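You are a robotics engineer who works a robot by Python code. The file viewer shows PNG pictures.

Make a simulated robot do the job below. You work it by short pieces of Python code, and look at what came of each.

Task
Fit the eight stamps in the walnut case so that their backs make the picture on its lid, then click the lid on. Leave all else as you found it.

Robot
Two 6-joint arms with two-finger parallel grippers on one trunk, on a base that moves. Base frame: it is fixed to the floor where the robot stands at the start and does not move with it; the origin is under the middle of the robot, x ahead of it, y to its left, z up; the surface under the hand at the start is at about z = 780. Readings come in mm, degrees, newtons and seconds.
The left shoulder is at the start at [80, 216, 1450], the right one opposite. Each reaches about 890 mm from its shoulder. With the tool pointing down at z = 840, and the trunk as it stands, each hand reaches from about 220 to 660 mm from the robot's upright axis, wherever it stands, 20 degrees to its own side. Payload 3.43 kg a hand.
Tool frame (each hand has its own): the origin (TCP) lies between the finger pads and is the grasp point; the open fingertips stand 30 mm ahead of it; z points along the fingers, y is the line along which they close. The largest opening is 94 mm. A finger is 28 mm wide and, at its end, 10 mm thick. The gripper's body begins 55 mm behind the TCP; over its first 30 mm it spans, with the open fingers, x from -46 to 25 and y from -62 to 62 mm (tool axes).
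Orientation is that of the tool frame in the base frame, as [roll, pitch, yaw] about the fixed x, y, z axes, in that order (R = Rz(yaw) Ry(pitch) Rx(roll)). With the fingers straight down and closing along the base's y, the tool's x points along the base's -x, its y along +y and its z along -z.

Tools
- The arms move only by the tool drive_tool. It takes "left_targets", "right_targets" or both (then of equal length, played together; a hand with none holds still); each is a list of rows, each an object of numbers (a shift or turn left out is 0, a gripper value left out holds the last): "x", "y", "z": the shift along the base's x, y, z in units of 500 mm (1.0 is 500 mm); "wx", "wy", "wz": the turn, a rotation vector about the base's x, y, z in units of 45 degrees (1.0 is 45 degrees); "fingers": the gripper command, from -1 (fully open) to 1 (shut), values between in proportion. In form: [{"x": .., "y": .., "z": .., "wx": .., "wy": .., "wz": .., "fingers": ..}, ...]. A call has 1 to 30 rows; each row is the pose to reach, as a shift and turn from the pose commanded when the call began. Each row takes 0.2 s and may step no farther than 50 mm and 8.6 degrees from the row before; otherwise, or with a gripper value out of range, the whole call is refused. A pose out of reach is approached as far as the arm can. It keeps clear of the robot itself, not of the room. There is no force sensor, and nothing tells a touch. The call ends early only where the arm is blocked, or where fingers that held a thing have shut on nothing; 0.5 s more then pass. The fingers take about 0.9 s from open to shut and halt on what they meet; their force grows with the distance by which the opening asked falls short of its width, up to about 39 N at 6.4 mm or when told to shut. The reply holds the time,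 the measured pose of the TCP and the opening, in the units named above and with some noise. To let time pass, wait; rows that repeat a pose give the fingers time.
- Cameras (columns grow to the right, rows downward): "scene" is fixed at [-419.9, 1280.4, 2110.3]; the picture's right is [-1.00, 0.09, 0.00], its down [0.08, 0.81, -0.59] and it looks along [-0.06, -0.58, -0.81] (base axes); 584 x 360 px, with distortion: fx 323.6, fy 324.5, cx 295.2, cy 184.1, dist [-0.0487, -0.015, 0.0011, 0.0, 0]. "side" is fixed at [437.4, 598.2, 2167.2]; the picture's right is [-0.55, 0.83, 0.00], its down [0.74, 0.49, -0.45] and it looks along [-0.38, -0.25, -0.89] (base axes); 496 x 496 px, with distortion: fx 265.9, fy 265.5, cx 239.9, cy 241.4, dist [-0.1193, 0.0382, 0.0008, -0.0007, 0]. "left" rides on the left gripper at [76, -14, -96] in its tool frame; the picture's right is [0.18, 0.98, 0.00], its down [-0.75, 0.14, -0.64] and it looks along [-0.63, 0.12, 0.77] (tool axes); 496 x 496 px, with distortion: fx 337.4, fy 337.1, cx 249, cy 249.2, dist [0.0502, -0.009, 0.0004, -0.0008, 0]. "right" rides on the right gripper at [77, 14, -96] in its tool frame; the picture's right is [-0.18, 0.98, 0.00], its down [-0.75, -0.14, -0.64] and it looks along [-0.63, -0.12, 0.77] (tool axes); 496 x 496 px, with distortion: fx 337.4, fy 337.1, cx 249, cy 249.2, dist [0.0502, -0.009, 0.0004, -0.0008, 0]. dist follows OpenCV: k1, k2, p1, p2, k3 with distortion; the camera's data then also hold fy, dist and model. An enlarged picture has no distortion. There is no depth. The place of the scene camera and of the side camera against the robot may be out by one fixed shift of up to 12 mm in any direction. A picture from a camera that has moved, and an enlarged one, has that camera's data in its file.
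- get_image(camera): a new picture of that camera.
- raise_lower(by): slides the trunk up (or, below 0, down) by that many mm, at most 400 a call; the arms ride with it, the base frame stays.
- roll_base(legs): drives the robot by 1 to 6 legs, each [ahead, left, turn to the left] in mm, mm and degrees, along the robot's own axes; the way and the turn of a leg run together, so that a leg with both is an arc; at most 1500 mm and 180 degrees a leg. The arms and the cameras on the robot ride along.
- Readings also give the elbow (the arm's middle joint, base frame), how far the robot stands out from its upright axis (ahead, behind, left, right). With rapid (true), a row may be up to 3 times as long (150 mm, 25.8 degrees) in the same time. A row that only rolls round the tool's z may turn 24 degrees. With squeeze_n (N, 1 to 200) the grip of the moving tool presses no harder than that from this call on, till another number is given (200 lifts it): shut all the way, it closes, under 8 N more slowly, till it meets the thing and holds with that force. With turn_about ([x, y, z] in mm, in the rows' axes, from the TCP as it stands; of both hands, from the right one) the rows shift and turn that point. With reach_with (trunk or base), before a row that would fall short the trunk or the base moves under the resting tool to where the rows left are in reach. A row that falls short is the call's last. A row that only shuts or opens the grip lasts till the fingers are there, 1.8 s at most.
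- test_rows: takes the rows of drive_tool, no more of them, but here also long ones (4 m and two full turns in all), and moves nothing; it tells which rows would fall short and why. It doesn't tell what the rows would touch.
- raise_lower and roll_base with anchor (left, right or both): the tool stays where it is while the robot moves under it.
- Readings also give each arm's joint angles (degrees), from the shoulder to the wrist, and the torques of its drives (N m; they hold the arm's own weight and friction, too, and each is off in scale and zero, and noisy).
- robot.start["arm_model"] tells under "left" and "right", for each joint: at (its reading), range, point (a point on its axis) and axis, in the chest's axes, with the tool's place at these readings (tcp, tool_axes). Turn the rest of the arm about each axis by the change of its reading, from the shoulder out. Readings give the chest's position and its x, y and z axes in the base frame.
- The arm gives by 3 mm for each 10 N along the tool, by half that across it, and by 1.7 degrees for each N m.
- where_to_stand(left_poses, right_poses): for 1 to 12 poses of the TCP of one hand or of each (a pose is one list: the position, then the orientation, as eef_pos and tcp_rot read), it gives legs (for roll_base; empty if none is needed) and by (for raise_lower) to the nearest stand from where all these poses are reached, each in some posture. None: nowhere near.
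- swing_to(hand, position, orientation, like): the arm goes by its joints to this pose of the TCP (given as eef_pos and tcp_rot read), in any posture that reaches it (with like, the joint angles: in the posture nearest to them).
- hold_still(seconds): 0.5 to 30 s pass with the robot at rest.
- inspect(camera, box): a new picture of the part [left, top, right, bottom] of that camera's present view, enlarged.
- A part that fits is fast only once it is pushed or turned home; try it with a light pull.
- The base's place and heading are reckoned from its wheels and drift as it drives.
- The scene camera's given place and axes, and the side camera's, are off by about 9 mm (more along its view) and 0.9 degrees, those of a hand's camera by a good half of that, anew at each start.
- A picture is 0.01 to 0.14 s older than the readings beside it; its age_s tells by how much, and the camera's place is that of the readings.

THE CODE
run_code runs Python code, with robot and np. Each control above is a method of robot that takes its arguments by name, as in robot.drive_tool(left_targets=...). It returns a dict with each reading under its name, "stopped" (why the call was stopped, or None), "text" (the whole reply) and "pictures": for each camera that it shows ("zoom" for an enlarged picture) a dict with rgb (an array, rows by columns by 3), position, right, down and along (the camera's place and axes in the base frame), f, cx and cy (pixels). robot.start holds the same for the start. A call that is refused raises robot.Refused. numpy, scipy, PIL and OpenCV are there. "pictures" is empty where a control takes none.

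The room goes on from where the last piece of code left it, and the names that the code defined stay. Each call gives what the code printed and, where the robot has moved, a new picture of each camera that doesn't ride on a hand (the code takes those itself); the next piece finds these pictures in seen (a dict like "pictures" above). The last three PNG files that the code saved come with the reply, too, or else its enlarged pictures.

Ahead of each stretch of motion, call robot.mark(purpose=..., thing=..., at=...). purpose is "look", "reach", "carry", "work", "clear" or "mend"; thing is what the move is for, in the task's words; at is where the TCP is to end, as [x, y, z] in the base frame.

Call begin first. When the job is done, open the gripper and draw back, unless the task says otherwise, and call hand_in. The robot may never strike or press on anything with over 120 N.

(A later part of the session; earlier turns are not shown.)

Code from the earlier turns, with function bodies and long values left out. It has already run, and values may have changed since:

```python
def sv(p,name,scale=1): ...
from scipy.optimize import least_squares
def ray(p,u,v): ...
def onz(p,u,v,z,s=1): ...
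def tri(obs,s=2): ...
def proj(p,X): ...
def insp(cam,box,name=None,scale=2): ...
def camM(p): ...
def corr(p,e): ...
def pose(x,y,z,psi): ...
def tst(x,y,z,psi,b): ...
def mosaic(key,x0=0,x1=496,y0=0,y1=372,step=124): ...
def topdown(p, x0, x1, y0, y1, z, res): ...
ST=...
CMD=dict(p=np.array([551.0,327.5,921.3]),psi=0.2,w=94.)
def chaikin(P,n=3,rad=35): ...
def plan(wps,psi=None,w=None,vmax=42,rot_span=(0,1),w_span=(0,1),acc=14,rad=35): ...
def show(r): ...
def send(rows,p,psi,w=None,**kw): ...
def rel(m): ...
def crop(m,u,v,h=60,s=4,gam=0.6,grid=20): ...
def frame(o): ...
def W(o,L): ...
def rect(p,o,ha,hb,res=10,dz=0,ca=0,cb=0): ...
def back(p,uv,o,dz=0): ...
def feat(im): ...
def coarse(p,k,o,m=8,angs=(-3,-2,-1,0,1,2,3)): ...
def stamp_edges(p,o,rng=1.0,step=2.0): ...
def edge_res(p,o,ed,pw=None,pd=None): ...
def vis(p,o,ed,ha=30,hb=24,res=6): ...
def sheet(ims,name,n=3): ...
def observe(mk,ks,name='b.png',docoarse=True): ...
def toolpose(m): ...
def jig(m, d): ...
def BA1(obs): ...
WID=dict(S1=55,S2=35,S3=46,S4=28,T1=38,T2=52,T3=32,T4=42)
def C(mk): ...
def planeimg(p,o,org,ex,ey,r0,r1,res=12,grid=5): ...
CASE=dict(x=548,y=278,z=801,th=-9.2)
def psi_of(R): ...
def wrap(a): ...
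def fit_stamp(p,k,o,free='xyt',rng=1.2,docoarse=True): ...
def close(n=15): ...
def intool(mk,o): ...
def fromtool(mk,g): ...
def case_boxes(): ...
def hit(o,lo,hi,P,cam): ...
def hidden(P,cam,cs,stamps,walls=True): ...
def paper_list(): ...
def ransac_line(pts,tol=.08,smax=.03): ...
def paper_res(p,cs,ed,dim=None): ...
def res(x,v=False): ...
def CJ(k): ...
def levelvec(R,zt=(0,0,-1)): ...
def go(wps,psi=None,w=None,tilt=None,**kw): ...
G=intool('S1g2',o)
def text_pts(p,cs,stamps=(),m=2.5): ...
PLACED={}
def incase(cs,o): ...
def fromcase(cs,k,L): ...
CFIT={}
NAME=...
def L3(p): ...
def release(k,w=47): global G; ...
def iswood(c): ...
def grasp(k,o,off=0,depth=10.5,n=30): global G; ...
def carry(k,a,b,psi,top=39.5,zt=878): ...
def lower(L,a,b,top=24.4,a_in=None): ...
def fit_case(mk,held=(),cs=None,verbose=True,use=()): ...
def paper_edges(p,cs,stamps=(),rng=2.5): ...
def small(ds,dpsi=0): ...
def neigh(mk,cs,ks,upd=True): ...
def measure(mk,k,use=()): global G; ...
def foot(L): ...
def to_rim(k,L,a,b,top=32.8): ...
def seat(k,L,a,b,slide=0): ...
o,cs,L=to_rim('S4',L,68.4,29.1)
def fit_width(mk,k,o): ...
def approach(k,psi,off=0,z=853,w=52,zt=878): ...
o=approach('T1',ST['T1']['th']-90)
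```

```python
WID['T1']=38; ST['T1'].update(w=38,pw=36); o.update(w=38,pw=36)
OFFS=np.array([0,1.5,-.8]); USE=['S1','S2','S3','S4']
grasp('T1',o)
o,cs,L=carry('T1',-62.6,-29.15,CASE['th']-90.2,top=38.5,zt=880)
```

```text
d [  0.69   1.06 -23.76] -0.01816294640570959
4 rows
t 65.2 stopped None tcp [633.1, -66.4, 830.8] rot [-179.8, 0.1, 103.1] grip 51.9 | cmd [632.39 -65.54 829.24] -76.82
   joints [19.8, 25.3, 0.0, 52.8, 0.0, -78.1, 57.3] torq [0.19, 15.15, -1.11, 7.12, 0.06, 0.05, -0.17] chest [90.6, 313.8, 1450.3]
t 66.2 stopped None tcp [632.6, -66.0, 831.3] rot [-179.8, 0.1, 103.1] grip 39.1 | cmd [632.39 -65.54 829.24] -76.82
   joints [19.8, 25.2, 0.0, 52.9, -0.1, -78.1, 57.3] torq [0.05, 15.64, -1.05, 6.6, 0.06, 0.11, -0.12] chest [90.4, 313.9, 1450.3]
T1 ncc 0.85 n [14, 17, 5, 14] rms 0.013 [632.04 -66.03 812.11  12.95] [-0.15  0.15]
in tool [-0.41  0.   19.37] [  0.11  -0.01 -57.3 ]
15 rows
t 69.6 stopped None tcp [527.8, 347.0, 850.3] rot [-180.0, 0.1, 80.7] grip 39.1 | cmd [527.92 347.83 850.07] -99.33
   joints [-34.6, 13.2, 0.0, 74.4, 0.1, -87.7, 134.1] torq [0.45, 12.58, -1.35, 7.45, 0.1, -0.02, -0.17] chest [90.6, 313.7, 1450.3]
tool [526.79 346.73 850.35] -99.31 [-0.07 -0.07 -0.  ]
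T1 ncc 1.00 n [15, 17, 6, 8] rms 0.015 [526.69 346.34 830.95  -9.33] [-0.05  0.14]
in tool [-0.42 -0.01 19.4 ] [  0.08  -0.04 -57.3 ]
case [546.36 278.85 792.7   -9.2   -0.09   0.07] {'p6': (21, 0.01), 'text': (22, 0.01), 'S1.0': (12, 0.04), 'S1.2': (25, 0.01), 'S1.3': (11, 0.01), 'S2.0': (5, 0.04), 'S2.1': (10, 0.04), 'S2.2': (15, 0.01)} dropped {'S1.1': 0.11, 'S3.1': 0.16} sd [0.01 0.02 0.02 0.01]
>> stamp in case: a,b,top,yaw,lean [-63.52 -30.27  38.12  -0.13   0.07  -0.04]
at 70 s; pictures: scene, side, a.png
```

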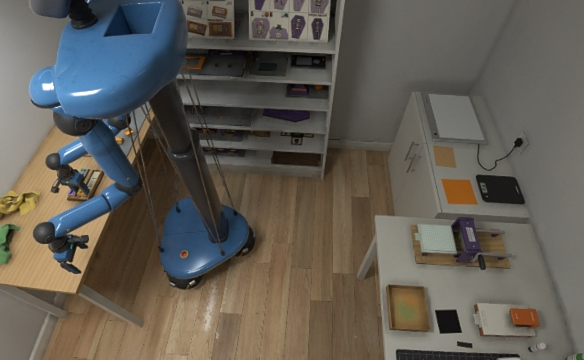

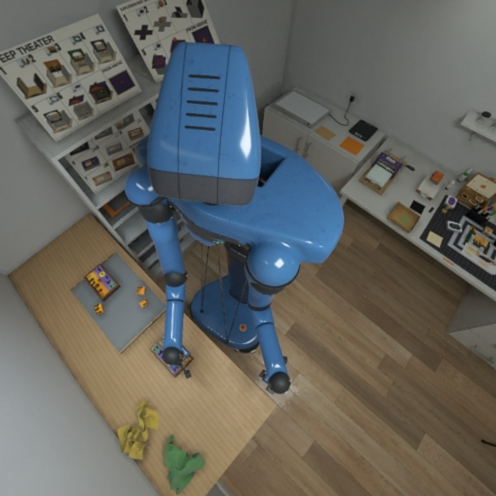

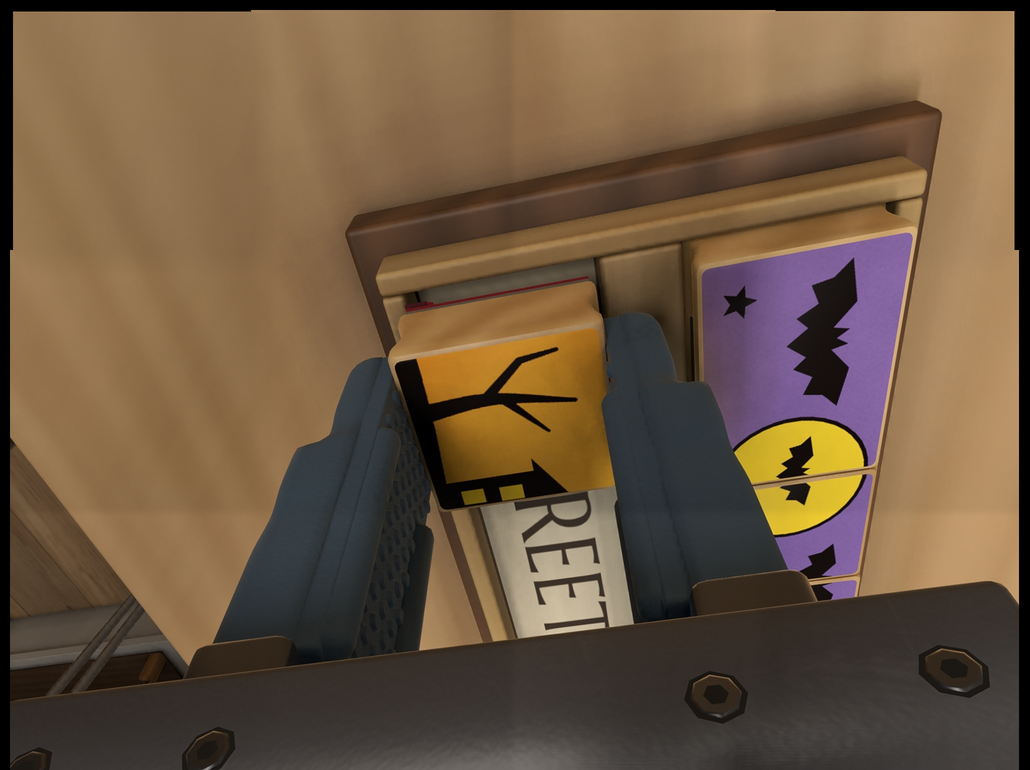

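```python
def release(k,w=45):
    global G
    robot.mark(purpose='clear',thing=NAME[k],at=L3(CMD['p']))
    r=send([dict(fingers=1-w/47)],CMD['p'],CMD['psi'],w)
    m=mosaic(k+'r'); sv(m,'b.png',0.5); o,cs,L=measure(k+'r',k); PLACED[k]=L[:4]
    assert L[2]<25.1 and r['right_grip_width']>42
o,cs,L=to_rim('T1',L,-63.2,-29.15)
assert L[0]>-64.2 and abs(L[1]+29.15)<.9 and L[2]<34.5
seat('T1',L,L[0],-29.2,slide=-64.6-L[0])
o=approach('T2',ST['T2']['th']+90-360)
```

```text
t 70.4 stopped None tcp [527.4, 344.9, 845.0] rot [-180.0, 0.1, 80.7] grip 39.1 | cmd [528.95 347.32 844.75] -99.2
   joints [-34.5, 13.5, 0.0, 73.1, 0.1, -86.7, 133.9] torq [-0.22, 12.77, -1.27, 7.29, -0.03, 0.12, -0.08] chest [90.6, 313.9, 1450.3]
tool [528.05 346.43 845.76] -99.29 [-0.07 -0.11 -0.  ]
T1 ncc 1.00 n [15, 17, 6, 9] rms 0.013 [527.94 346.05 826.35  -9.32] [-0.09  0.14]
in tool [-0.42 -0.01 19.41] [  0.09  -0.03 -57.3 ]
case [546.16 279.4  793.19  -9.2   -0.07   0.03] {'p6': (20, 0.01), 'text': (22, 0.02), 'S1.1': (17, 0.01), 'S1.2': (25, 0.01), 'S1.3': (10, 0.01), 'S2.0': (4, 0.05), 'S2.1': (10, 0.06), 'S2.2': (15, 0.03)} dropped {'p7': -0.49, 'S3.1': 0.19, 'S1.0': 0.08} sd [0.01 0.02 0.02 0.01]
>> stamp in case: a,b,top,yaw,lean [-62.89 -28.68  33.1   -0.12   0.11   0.02]
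t 71.9 stopped None tcp [528.2, 347.5, 837.6] rot [-180.0, 0.1, 80.8] grip 39.1 | cmd [528.71 349.04 835.95] -99.2
   joints [-34.6, 14.0, 0.0, 70.9, 0.1, -85.0, 134.0] torq [0.22, 12.56, -1.3, 7.0, 0.17, 0.17, -0.08] chest [90.5, 313.9, 1450.3]
tool [528.68 347.68 838.22] -99.26 [-0.05 -0.18 -0.  ]
T1 ncc 1.00 n [15, 17, 6, 8] rms 0.014 [528.55 347.29 818.81  -9.28] [-0.14  0.1 ]
in tool [-0.42 -0.01 19.4 ] [  0.08  -0.05 -57.3 ]
case [546.79 278.94 794.08  -9.23  -0.12  -0.02] {'p6': (18, 0.01), 'text': (20, 0.02), 'S1.0': (11, 0.04), 'S1.1': (17, 0.02), 'S1.2': (25, 0.01), 'S1.3': (7, 0.01), 'S2.1': (11, 0.04), 'S2.2': (12, 0.04)} dropped {'p7': -0.74} sd [0.01 0.02 0.02 0.02]
>> stamp in case: a,b,top,yaw,lean [-64.54 -29.01  24.7   -0.05   0.12   0.02]
t 72.6 stopped None tcp [528.4, 347.6, 837.3] rot [-180.0, 0.1, 80.8] grip 45.0 | cmd [528.71 349.04 835.95] -99.2
   joints [-34.6, 14.0, 0.0, 70.8, 0.1, -84.9, 134.0] torq [0.14, 12.79, -1.39, 7.1, 0.11, 0.08, -0.13] chest [90.6, 314.0, 1450.3]
tool [528.87 347.88 837.83] -99.26 [-0.05 -0.19 -0.  ]
T1 ncc 1.00 n [15, 17, 16, 16] rms 0.012 [528.52 347.36 818.7   -9.23] [-0.05  0.13]
in tool [-0.58 -0.19 19.13] [  0.11  -0.14 -57.3 ]
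case [546.78 278.98 794.03  -9.22  -0.12  -0.01] {'p6': (18, 0.01), 'p7': (18, 0.01), 'text': (20, 0.02), 'S1.0': (9, 0.04), 'S1.1': (17, 0.01), 'S1.2': (25, 0.01), 'S1.3': (6, 0.01), 'S2.1': (8, 0.04), 'S2.2': (12, 0.04)} dropped {} sd [0.01 0.02 0.02 0.02]
>> stamp in case: a,b,top,yaw,lean [-64.56 -29.03  24.62  -0.01   0.14  -0.07]
17 rows
t 76.5 stopped None tcp [598.0, -176.6, 855.0] rot [-179.7, 0.1, 62.4] grip 52.0 | cmd [ 597.9 -177.   853. ] -117.8
   joints [33.0, 27.9, 0.0, 52.9, -0.1, -81.1, 84.9] torq [-0.18, 16.17, -1.23, 6.98, -0.03, 0.15, -0.1] chest [90.5, 314.0, 1450.3]
tool [ 598.21 -176.65  854.19] -117.76514580190585 [-0.11 -0.24 -0.  ]
T2 width 51.98 z 810.93 [13 16 23 23] rms 0.010
in tool [-0.28  0.75 43.26]
at 76 s; pictures: scene, side, c.png, b.png, a.png
```

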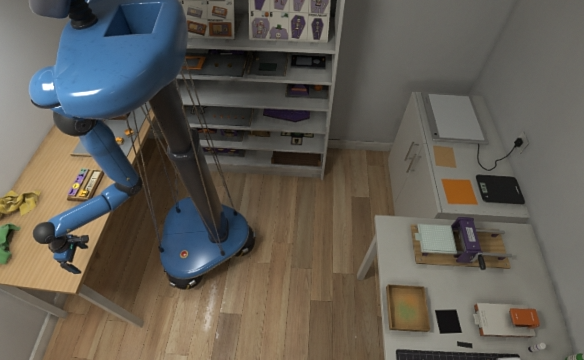

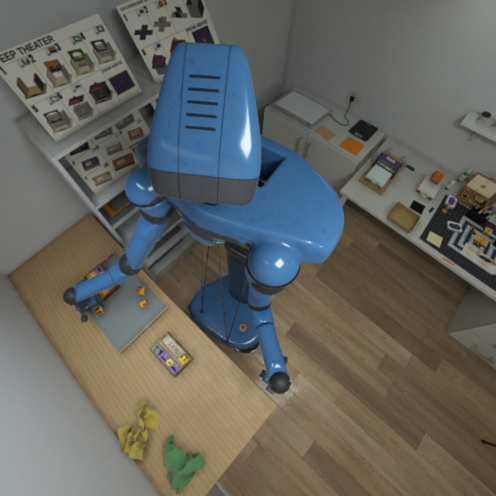

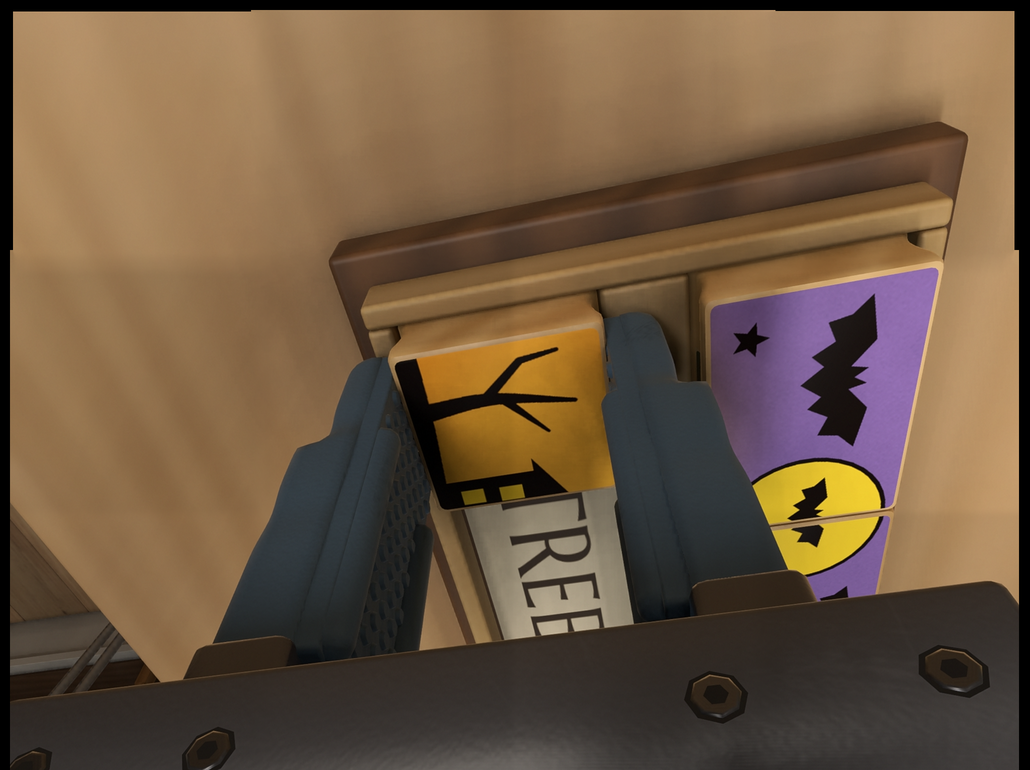

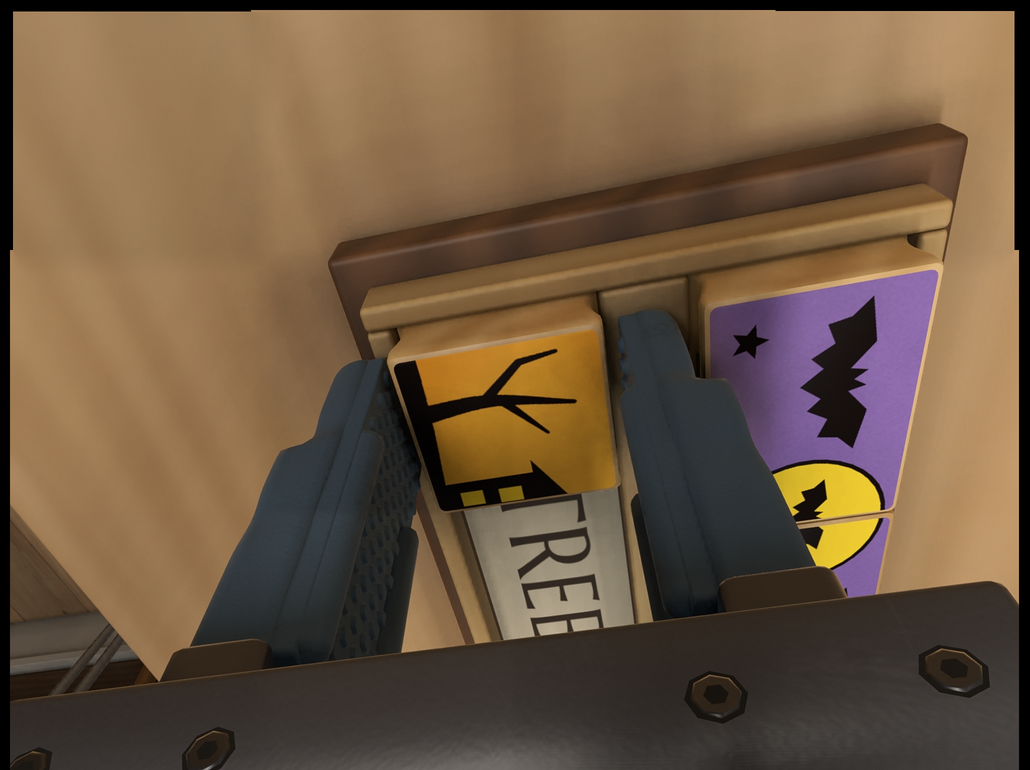

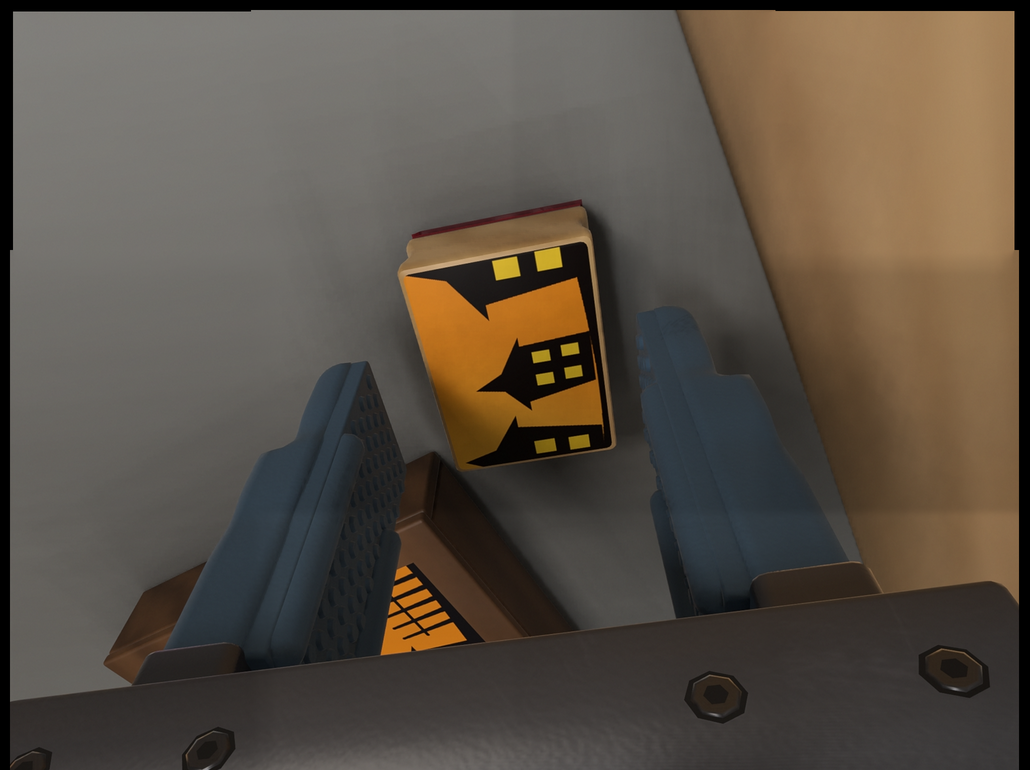

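```python
OFFS=np.array([0,1.3,-.6])
grasp('T2',o)
aT2=PLACED['T1'][0]+19+26+.3
o,cs,L=carry('T2',aT2+3,-29.15,CASE['th']+90-.1,top=38.5,zt=880)
```

```text
d [  0.35  -0.52 -23.76] 0.10727085540338521
4 rows
t 77.7 stopped None tcp [598.9, -179.1, 830.6] rot [-179.8, 0.1, 62.4] grip 52.0 | cmd [ 598.25 -177.52  829.24] -117.69
   joints [33.0, 30.3, 0.0, 44.2, -0.1, -74.7, 84.9] torq [0.29, 17.0, -1.18, 6.47, 0.08, 0.12, -0.14] chest [90.5, 313.9, 1450.3]
t 78.9 stopped None tcp [598.9, -179.3, 830.4] rot [-179.8, 0.1, 62.4] grip 38.9 | cmd [ 598.25 -177.52  829.24] -117.69
   joints [33.0, 30.4, 0.0, 44.0, -0.2, -74.6, 84.9] torq [-0.02, 16.92, -1.38, 6.61, 0.07, 0.14, -0.11] chest [90.3, 313.9, 1450.3]
T2 ncc 0.77 n [14, 17, 10, 9] rms 0.014 [ 599.08 -179.39  812.14  152.32] [0.25 0.04]
in tool [ 0.12 -0.05 18.27] [ -0.06   0.06 -57.3 ]
29 rows
t 85.0 stopped None tcp [519.4, 300.8, 849.2] rot [-179.9, -0.1, -99.3] grip 38.9 | cmd [520.47 301.6  849.17] 80.77
   joints [-29.9, 8.0, 0.0, 81.3, -0.1, -89.3, -50.6] torq [0.52, 10.41, -1.15, 7.42, 0.07, 0.1, -0.13] chest [90.8, 313.9, 1450.3]
tool [519.89 301.22 851.55] 80.63 [0.2  0.01 0.  ]
T2 ncc 1.00 n [14, 17, 16, 7] rms 0.011 [519.91 301.01 833.28  -9.31] [-0.03 -0.3 ]
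in tool [ 0.14 -0.05 18.27] [ -0.11   0.08 -57.3 ]
case [546.07 280.16 794.6   -9.18   0.02  -0.01] {'p6': (7, 0.01), 'p7': (18, 0.0), 'text': (12, 0.05), 'S1.0': (9, 0.04), 'S1.2': (11, 0.02), 'S2.0': (17, 0.05), 'S2.1': (10, 0.04), 'S2.2': (15, 0.02), 'S2.3': (9, 0.01), 'S3.0': (13, 0.02), 'S3.1': (17, 0.01), 'S4.1': (12, 0.06)} dropped {'S3.2': -0.17, 'S3.3': 0.14} sd [0.01 0.02 0.03 0.02]
>> stamp in case: a,b,top,yaw,lean [-16.39 -29.13  38.7   -0.14  -0.29   0.05]
at 85 s; pictures: scene, side, a.png
```

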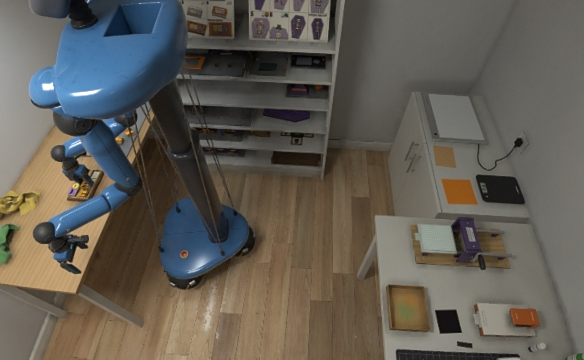

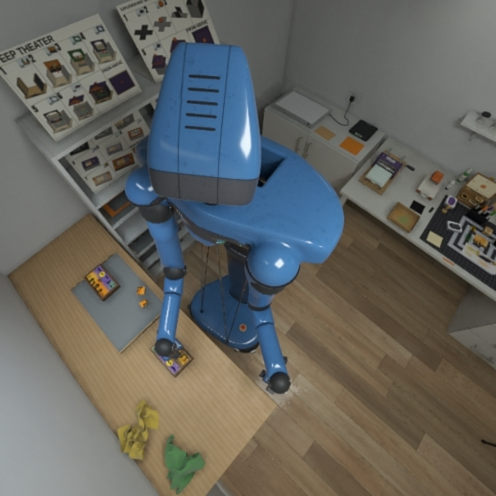

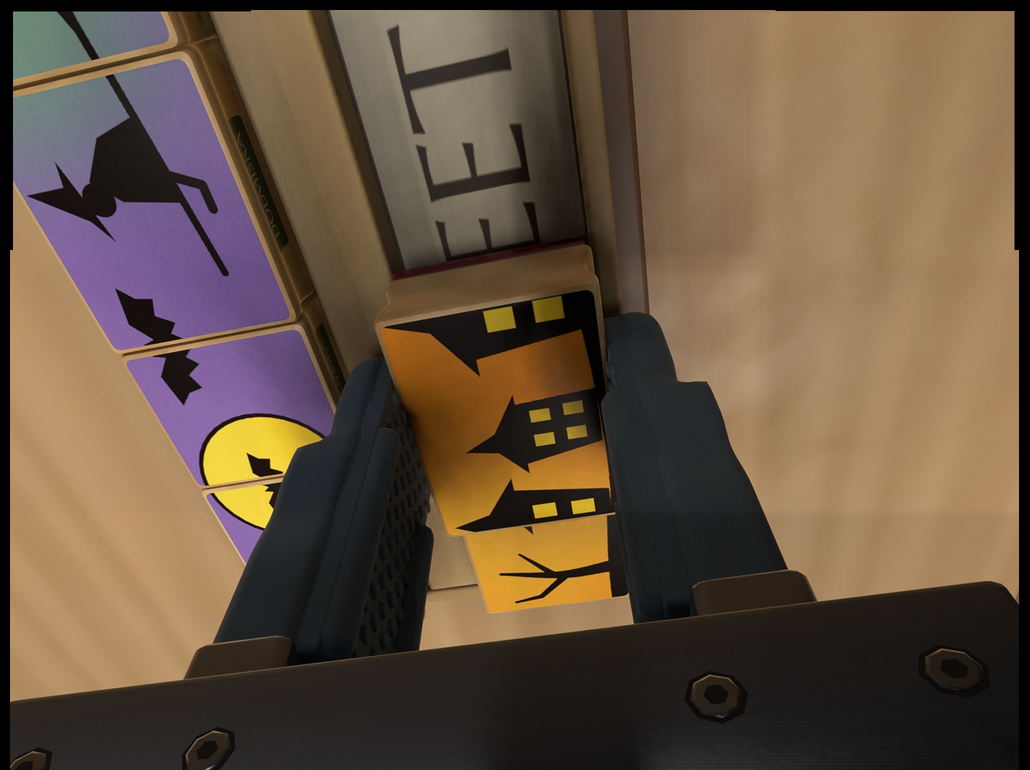

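```python
PLACED['S3'][2]=24.55
def seat(k,L,a,b,slide=0):
    fa,fb=foot(L); da,db=(0 if a is None else a-fa),b-fb; dz=24.3-L[2]
    ds=[[da,db,-1.0]]+([[da,db,33.5-L[2]]] if L[2]>36 else [])+[[da,db,29.5-L[2]],[da,db,26.3-L[2]]]
    if slide: ds+=[[da+slide*.5,db,25.8-L[2]],[da+slide,db,25.3-L[2]]]
    small(ds+[[da+slide,db,dz]],-L[3] if abs(L[3])>.35 else 0)
    m=mosaic(k+'d'); sv(m,'c.png',0.5); o,cs,L=measure(k+'d',k)
    assert L[2]<25.9 and abs(L[4])<1.5 and abs(L[5])<1.5, 'not seated'
    release(k)
seat('T2',L,None,-29.15,slide=aT2-L[0])
o=approach('T3',ST['T3']['th']+90,off=1)
```

```text
t 86.6 stopped None tcp [521.7, 301.6, 841.6] rot [-179.3, 0.1, -99.7] grip 38.9 | cmd [520.92 304.44 834.77] 80.77
   joints [-30.2, 8.4, 0.0, 79.1, -0.5, -87.0, -50.0] torq [-1.49, 8.04, -1.18, 4.36, 1.03, 0.62, -0.22] chest [88.3, 313.7, 1451.8]
tool [521.38 301.9  841.94] 80.29 [0.23 0.71 0.  ]
T2 ncc 1.00 n [14, 17, 15, 5] rms 0.010 [521.51 301.61 823.98  -9.82] [ 1.43 -0.24]
in tool [ 0.23  0.05 17.96] [ -0.13  -0.7  -57.3 ]
case [546.88 279.13 793.39  -9.22   0.07  -0.03] {'p6': (5, 0.0), 'p7': (17, 0.02), 'S1.0': (9, 0.05), 'S1.2': (11, 0.01), 'S2.0': (17, 0.02), 'S2.1': (9, 0.05), 'S2.2': (15, 0.01), 'S2.3': (10, 0.01), 'S3.0': (11, 0.04), 'S3.1': (17, 0.03), 'S3.2': (10, 0.02), 'S3.3': (20, 0.03)} dropped {'S4.1': -0.12, 'text': 0.06} sd [0.02 0.02 0.03 0.02]
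>> stamp in case: a,b,top,yaw,lean [-18.11 -28.61  30.64  -0.6   -0.23  -1.36]
Traceback (most recent call last):
  File "code42", line 11, in <module>
    seat('T2',L,None,-29.15,slide=aT2-L[0])
    ~~~~^^^^^^^^^^^^^^^^^^^^^^^^^^^^^^^^^^^
  File "code42", line 9, in seat
    assert L[2]<25.9 and abs(L[4])<1.5 and abs(L[5])<1.5, 'not seated'
           ^^^^^^^^^^^^^^^^^^^^^^^^^^^^^^^^^^^^^^^^^^^^^
AssertionError: not seated
at 87 s; pictures: scene, side, c.png
```

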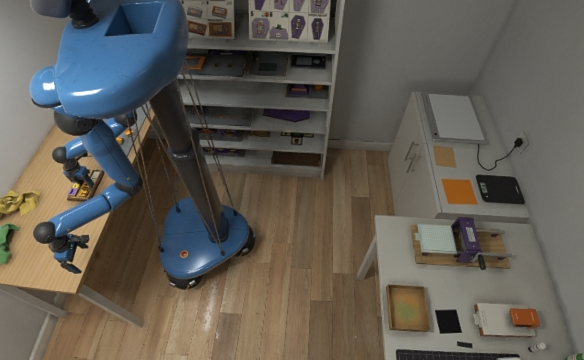

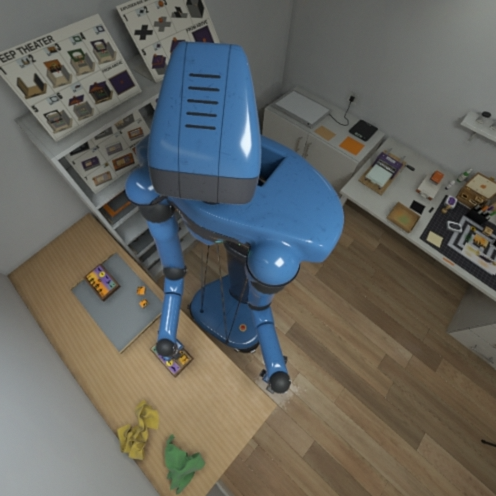

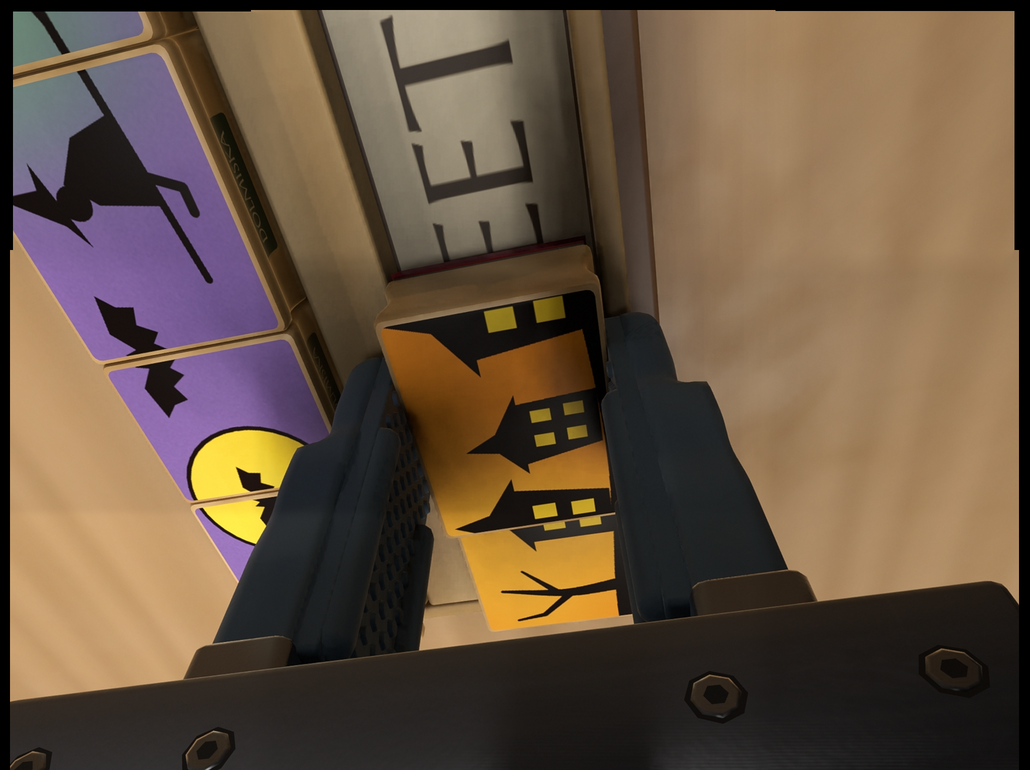

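```python
robot.mark(purpose='mend',thing=NAME['T2'],at=L3(CMD['p']))
small([[0.3,0,4],[0.7,-.3,7],[0.9,-.6,7.6]])
m=mosaic('T2m'); sv(m,'a.png',0.5); o,cs,L=measure('T2m','T2'); print(foot(L))
```

```text
t 87.6 stopped None tcp [520.1, 302.7, 844.4] rot [-179.9, 0.1, -99.2] grip 38.9 | cmd [520.19 303.64 842.37] 80.77
   joints [-30.1, 8.4, 0.0, 79.6, -0.1, -87.9, -50.6] torq [0.01, 10.85, -1.24, 7.23, 0.09, 0.09, -0.1] chest [87.3, 314.5, 1450.6]
tool [520.91 303.41 844.3 ] 80.92 [0.04 0.13 0.  ]
T2 ncc 1.00 n [14, 17, 16, 5] rms 0.010 [520.87 303.19 826.34  -9.2 ] [ 0.84 -0.14]
in tool [ 0.22  0.04 17.97] [ -0.12  -0.7  -57.3 ]
case [547.21 279.71 793.53  -9.19   0.13   0.02] {'p6': (5, 0.01), 'p7': (17, 0.02), 'S1.0': (9, 0.03), 'S1.2': (13, 0.01), 'S2.0': (17, 0.02), 'S2.1': (10, 0.04), 'S2.2': (15, 0.01), 'S2.3': (11, 0.01), 'S3.0': (10, 0.05), 'S3.1': (17, 0.03), 'S3.2': (9, 0.03), 'S3.3': (20, 0.03)} dropped {'S4.1': -0.13, 'text': 0.07} sd [0.02 0.02 0.03 0.02]
>> stamp in case: a,b,top,yaw,lean [-18.98 -29.68  32.87  -0.    -0.15  -0.7 ]
(np.float64(-18.9244964765147), np.float64(-29.44653100900732))
at 88 s; pictures: scene, side, a.png
```

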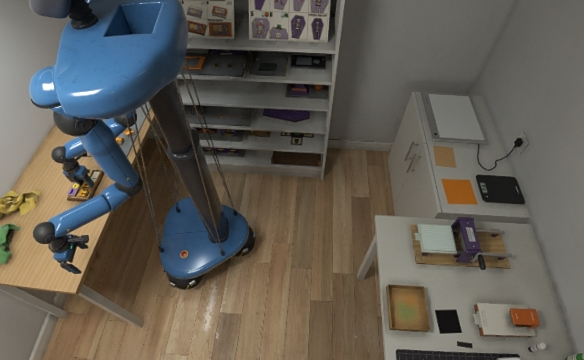

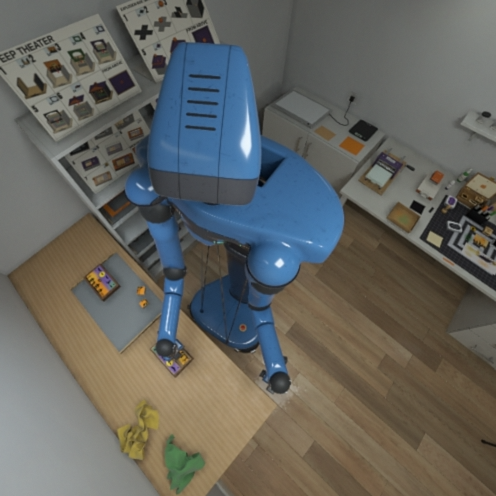

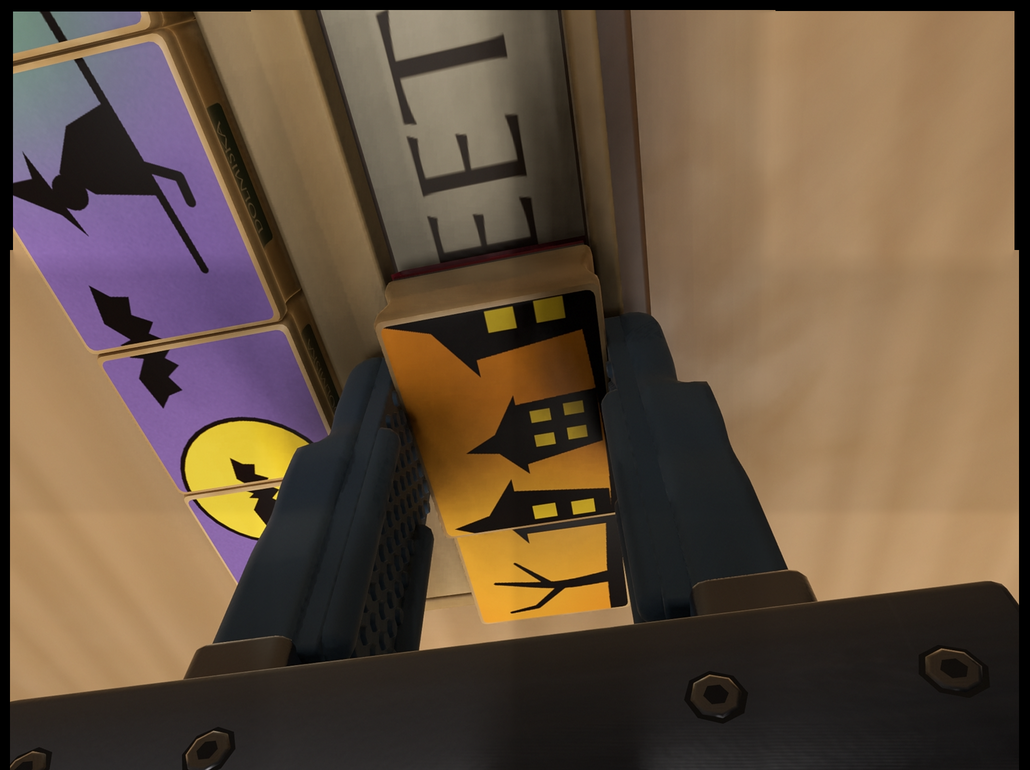

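```python
def seat(k,L,a,b,slide=0):
    fa,fb=foot(L); da,db=(0 if a is None else a-fa),(0 if b is None else b-fb); dz=24.4-L[2]
    zs=list(np.linspace(L[2],28.3,4)[1:])+[26.2]
    ds=[[da,db,z-L[2]] for z in zs]
    if slide: ds+=[[da+slide*.5,db,25.7-L[2]],[da+slide,db,25.2-L[2]]]
    small(ds+[[da+slide,db,dz]],-L[3] if abs(L[3])>.35 else 0)
    m=mosaic(k+'d'); sv(m,'c.png',0.5); o,cs,L=measure(k+'d',k)
    assert L[2]<26.2 and abs(L[4])<1.5 and abs(L[5])<1.5, 'not seated'
    release(k)
robot.mark(purpose='carry',thing=NAME['T2'],at=L3(CMD['p']+[0,0,-8.5]))
seat('T2',L,None,None)
o=approach('T3',ST['T3']['th']+90,off=1)
```

```text
t 88.8 stopped None tcp [520.2, 303.4, 835.5] rot [180.0, 0.1, -99.2] grip 38.9 | cmd [520.19 303.64 833.9 ] 80.77
   joints [-30.1, 8.6, 0.0, 77.8, 0.0, -86.4, -50.6] torq [0.43, 10.53, -1.16, 6.39, 0.18, 0.33, -0.13] chest [87.3, 314.4, 1450.7]
tool [521.18 302.86 835.23] 80.86 [ 0.05 -0.    0.  ]
T2 ncc 1.00 n [14, 17, 16, 6] rms 0.012 [521.1  302.64 817.26  -9.26] [ 0.72 -0.16]
in tool [ 0.22  0.05 17.97] [ -0.11  -0.72 -57.3 ]
case [547.48 278.92 792.43  -9.17   0.    -0.05] {'p6': (4, 0.01), 'p7': (16, 0.01), 'text': (10, 0.02), 'S2.0': (17, 0.01), 'S2.1': (10, 0.04), 'S2.2': (15, 0.01), 'S2.3': (10, 0.01), 'S3.0': (8, 0.02), 'S3.1': (17, 0.02)} dropped {'S3.3': 0.1, 'S4.1': -0.09, 'S1.2': 0.08, 'S1.0': 0.06, 'S3.2': -0.09} sd [0.02 0.02 0.03 0.02]
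>> stamp in case: a,b,top,yaw,lean [-19.19 -29.83  24.85  -0.09  -0.12  -0.72]
t 89.7 stopped None tcp [519.7, 303.1, 835.5] rot [180.0, 0.1, -99.2] grip 44.8 | cmd [520.19 303.64 833.9 ] 80.77
   joints [-30.1, 8.5, 0.0, 77.9, 0.0, -86.5, -50.6] torq [0.45, 10.03, -1.14, 6.42, 0.06, 0.42, -0.17] chest [87.4, 314.4, 1450.6]
tool [520.65 302.65 835.21] 80.85 [ 0.06 -0.02  0.  ]
T2 ncc 1.00 n [13, 17, 0, 0] rms 0.012 [520.59 302.6  817.19  -9.22] [ 0.08 -0.25]
in tool [ 0.04  0.05 18.02] [ -0.18  -0.09 -57.3 ]
case [548.9  278.75 792.43  -9.18   0.01  -0.09] {'p6': (6, 0.0), 'p7': (17, 0.01), 'text': (10, 0.02), 'S1.0': (9, 0.04), 'S2.0': (17, 0.02), 'S2.1': (9, 0.04), 'S2.2': (15, 0.01), 'S2.3': (9, 0.02), 'S3.0': (7, 0.02), 'S3.1': (17, 0.02)} dropped {'S3.3': 0.12, 'S4.1': -0.08, 'S1.2': 0.08, 'S3.2': -0.09} sd [0.02 0.02 0.03 0.02]
>> stamp in case: a,b,top,yaw,lean [-18.99 -31.74  24.8   -0.04  -0.16  -0.07]
12 rows
t 92.5 stopped None tcp [433.7, -0.0, 852.7] rot [180.0, 0.0, -100.9] grip 51.6 | cmd [432.8   2.7 853. ] 78.94
   joints [20.6, -11.8, 0.0, 103.1, 0.0, -91.2, -99.6] torq [-0.11, 4.45, -1.27, 7.0, -0.05, 0.12, -0.07] chest [87.8, 314.6, 1450.6]
tool [432.64  -0.35 853.01] 79.112906637323 [0.16 0.03 0.  ]
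T3 width 31.87 z 811.94 [17 16 13 13] rms 0.011
in tool [-1.59  0.11 41.06]
at 93 s; pictures: scene, side, c.png, b.png, a.png
```

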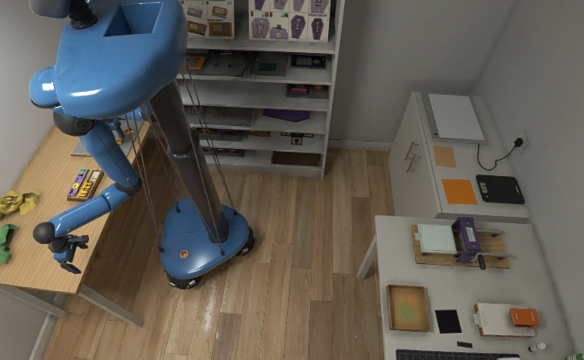

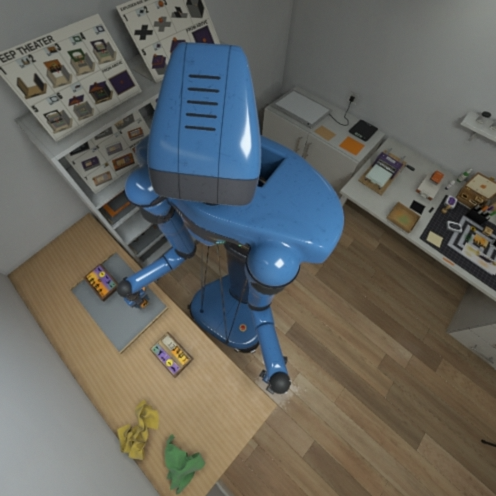

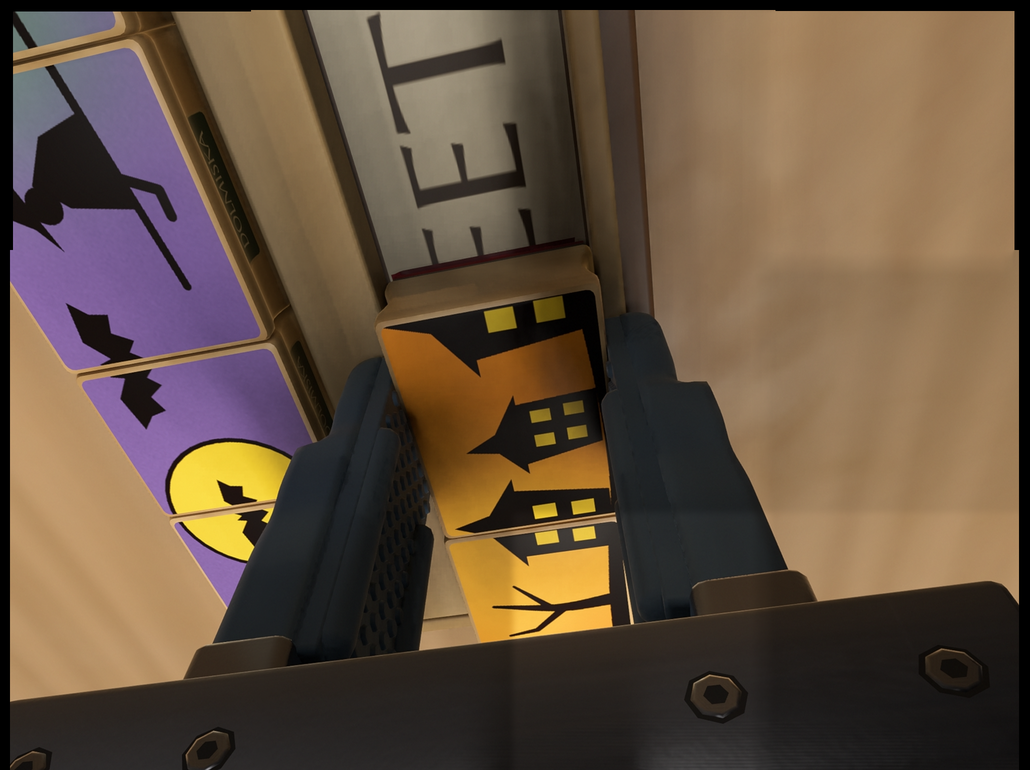

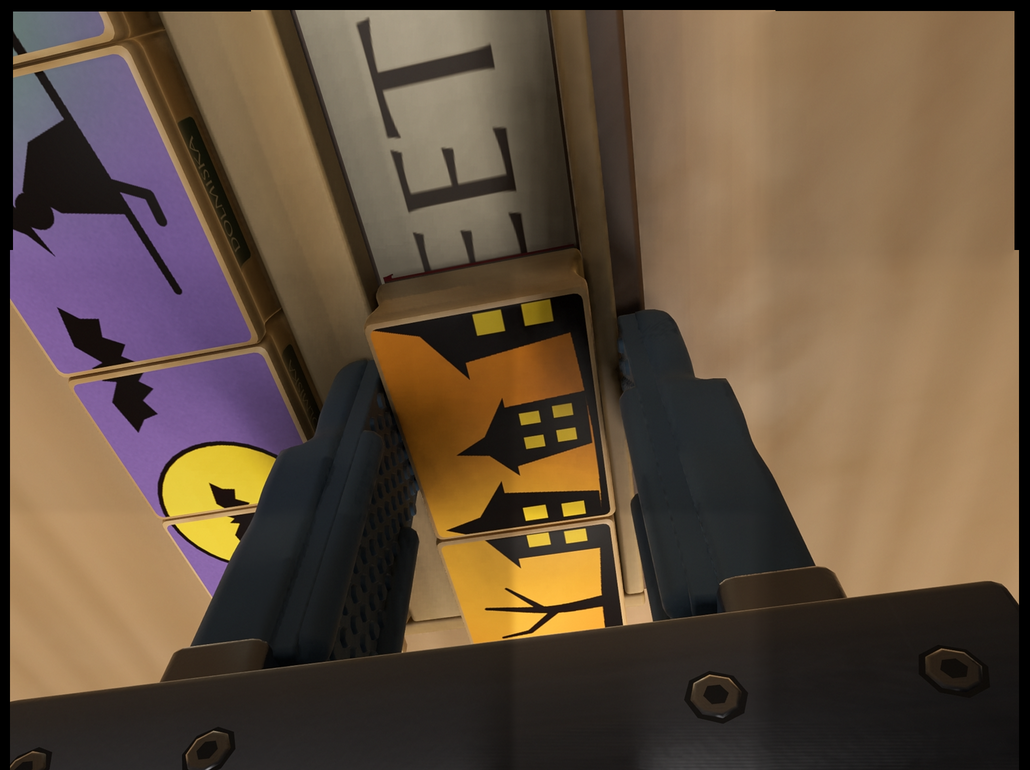

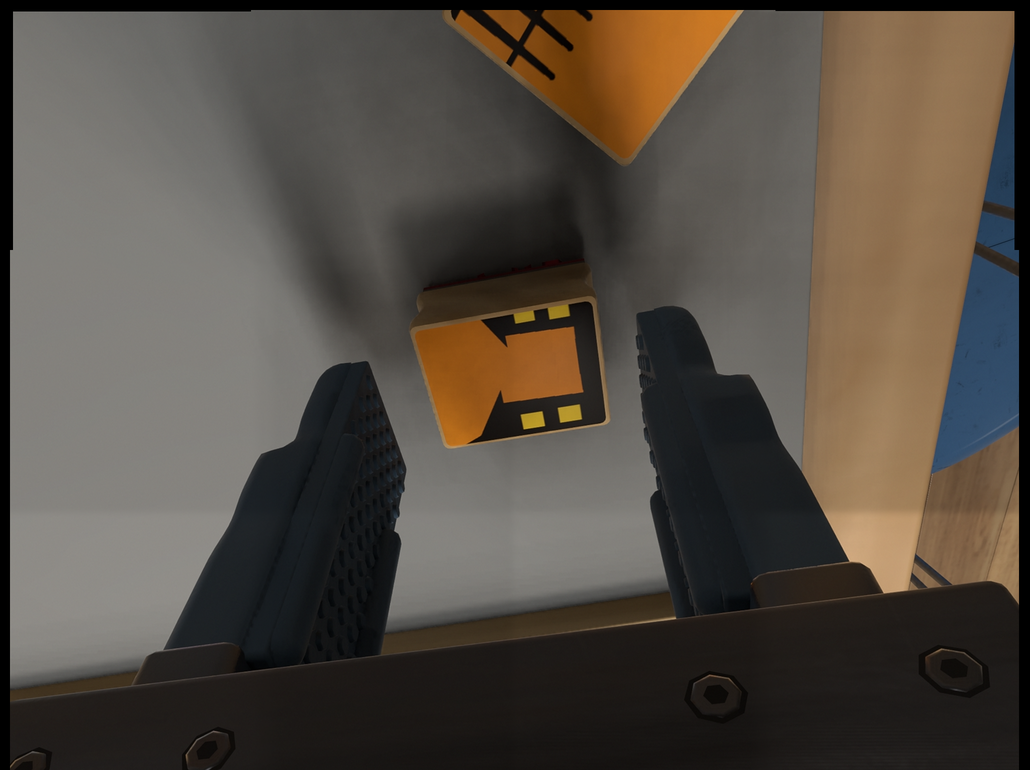

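```python
oT3=o; cs=CFIT['T2r']
q,ed=fit_stamp(C('T2r'),'T2',fromcase(cs,'T2',[-19,-29.4,24.6,0]),'xytzr',docoarse=False); PLACED['T2']=incase(cs,q)[:4]; print(incase(cs,q))
neigh('T2r',cs,['S3','S2'])
CASE.update(x=548.7,y=279.2,z=793.2,th=-9.18)
WID['T3']=32; ST['T3'].update(w=32,pw=29.9); oT3.update(w=32,pw=29.9)
grasp('T3',oT3,off=1,depth=10)
aT3=PLACED['T2'][0]+26+16+.1
o,cs,L=carry('T3',aT3+3,-29.3,CASE['th']+90,top=38.5,zt=880)
```

```text
T2 ncc 1.00 n [14, 17, 17, 23] rms 0.010 [522.72 302.39 816.96  -9.22] [ 0.09 -0.06]
[-19.11 -29.61  24.57  -0.04   0.03  -0.08]
S3 ncc 1.00 n [7, 17, 4, 20] rms 0.014 [572.77 244.57 817.03  -9.39] [ 0.01 -0.09]
    S3 in case [29.97 29.03 24.55 -0.21] was [29.98 29.14 24.55 -0.21]
S2 ncc 1.00 n [17, 10, 15, 9] rms 0.021 [579.   284.89 816.97  -9.23] [ 0.01 -0.09]
    S2 in case [-10.82  28.74  24.55  -0.06] was [-10.82  28.74  24.55  -0.02]
d [  0.02   0.48 -21.07] -0.16831827621304285
4 rows
t 93.6 stopped None tcp [434.0, 1.5, 834.1] rot [180.0, 0.0, -100.9] grip 51.6 | cmd [432.82   3.18 831.93] 78.77
   joints [20.5, -11.5, 0.0, 99.3, 0.0, -87.8, -99.4] torq [-0.15, 4.91, -1.15, 7.25, 0.0, 0.13, -0.08] chest [87.7, 314.4, 1450.6]
t 94.7 stopped None tcp [433.6, 1.7, 833.6] rot [180.0, 0.1, -101.3] grip 38.9 | cmd [432.82   3.18 831.93] 78.77
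   joints [20.4, -11.5, 0.0, 99.2, 0.0, -87.7, -99.0] torq [-0.09, 5.1, -1.23, 6.7, 0.03, -0.01, -0.09] chest [87.5, 314.5, 1450.6]
T3 ncc 0.87 n [17, 16, 13, 0] rms 0.012 [433.32   2.26 812.29 -11.16] [-0.08  0.17]
in tool [-0.88 -0.09 21.59] [  0.24   0.01 -57.3 ]
Traceback (most recent call last):
  File "code45", line 7, in <module>
    grasp('T3',oT3,off=1,depth=10)
    ~~~~~^^^^^^^^^^^^^^^^^^^^^^^^^
  File "code27", line 14, in grasp
    assert abs(G[1][2]-(30-depth))<1.5
           ^^^^^^^^^^^^^^^^^^^^^^^^^^^
AssertionError
at 95 s; pictures: scene, side, 658_zoom.png, 659_zoom.png, 660_zoom.png
```

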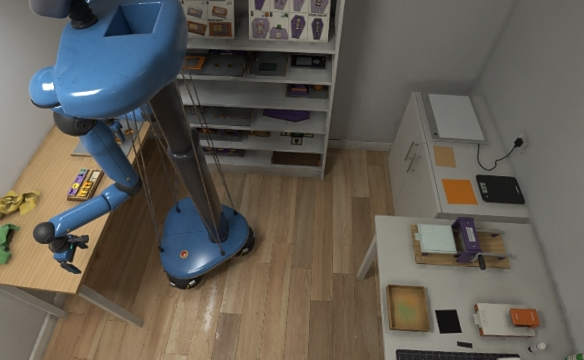

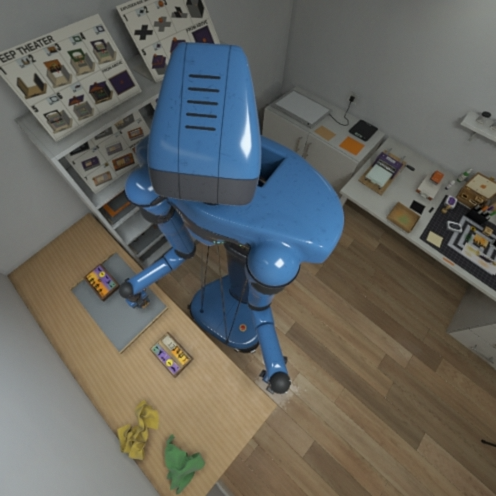

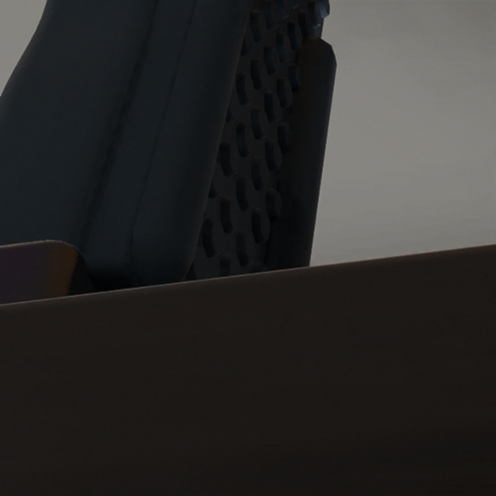

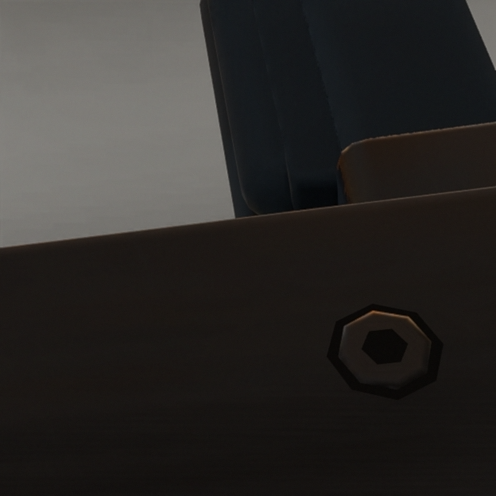

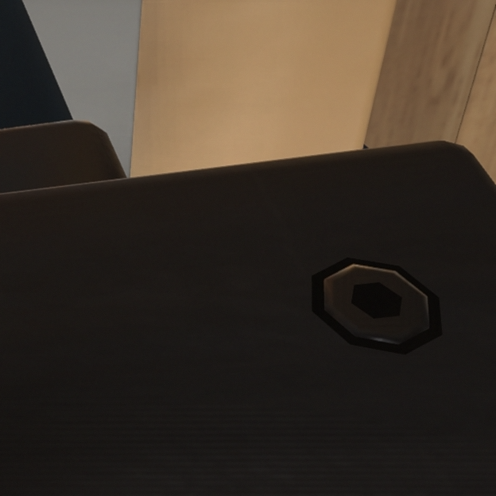

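```python
robot.mark(purpose='mend',thing=NAME['T3'],at=L3(CMD['p']+[0,0,-2]))
send([dict(fingers=1-44/47),dict(z=-1.9/500,fingers=1-44/47)],CMD['p']+[0,0,-1.9],CMD['psi'],44)
r=close(30); m=mosaic('T3g')
o,ed=fit_stamp(C('T3g'),'T3',oT3,'xytzr'); G=intool('T3g',o); print('in tool',G[1],G[0][2]*57.3)
assert 18.5<G[1][2]<20.7
aT3=PLACED['T2'][0]+26+16+.1
o,cs,L=carry('T3',aT3+3,-29.3,CASE['th']+90,top=38.5,zt=880)
```

```text
t 95.6 stopped None tcp [432.6, 2.2, 830.8] rot [180.0, 0.1, -101.3] grip 43.9 | cmd [432.82   3.18 830.03] 78.77
   joints [20.4, -11.4, 0.0, 98.9, 0.0, -87.5, -99.0] torq [0.03, 5.35, -1.39, 7.04, 0.02, 0.1, -0.13] chest [87.6, 314.5, 1450.6]
t 96.6 stopped None tcp [432.1, 2.3, 830.5] rot [180.0, 0.1, -101.3] grip 38.6 | cmd [432.82   3.18 830.03] 78.77
   joints [20.4, -11.5, 0.0, 98.9, 0.0, -87.4, -99.0] torq [-0.31, 5.13, -1.15, 6.91, 0.01, 0.13, -0.11] chest [87.6, 314.5, 1450.7]
T3 ncc 0.85 n [17, 16, 10, 0] rms 0.010 [430.74   1.75 811.64 -11.25] [ 0.01 -0.14]
in tool [-0.58  0.03 19.37] [ -0.01  -0.07 -57.3 ]
11 rows
t 99.2 stopped None tcp [514.8, 258.1, 851.1] rot [-179.9, -0.1, -99.1] grip 38.6 | cmd [515.57 258.95 850.47] 80.82
   joints [-24.7, 4.0, 0.0, 86.2, -0.1, -90.3, -55.9] torq [0.38, 9.31, -1.26, 7.43, 0.08, 0.13, -0.17] chest [87.6, 314.2, 1450.6]
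tool [515.14 257.74 851.03] 80.73 [0.21 0.   0.  ]
T3 ncc 1.00 n [17, 16, 8, 0] rms 0.011 [515.06 258.04 832.06  -9.23] [ 0.13 -0.55]
in tool [-0.35  0.14 18.97] [ -0.34  -0.1  -57.3 ]
case [548.58 279.18 793.92  -9.14  -0.02   0.02] {'p6': (9, 0.01), 'p7': (17, 0.01), 'S1.3': (4, 0.01), 'S2.0': (6, 0.02), 'S2.2': (8, 0.02), 'S3.0': (17, 0.01), 'S3.1': (7, 0.02), 'S3.3': (11, 0.02), 'S4.0': (17, 0.01), 'S4.2': (11, 0.01)} dropped {'S4.3': 0.1, 'S3.2': 0.05, 'S4.1': -0.05, 'text': 0.05} sd [0.02 0.01 0.03 0.02]
>> stamp in case: a,b,top,yaw,lean [ 26.19 -29.76  38.13  -0.09  -0.57  -0.16]
at 99 s; pictures: scene, side, a.png
```

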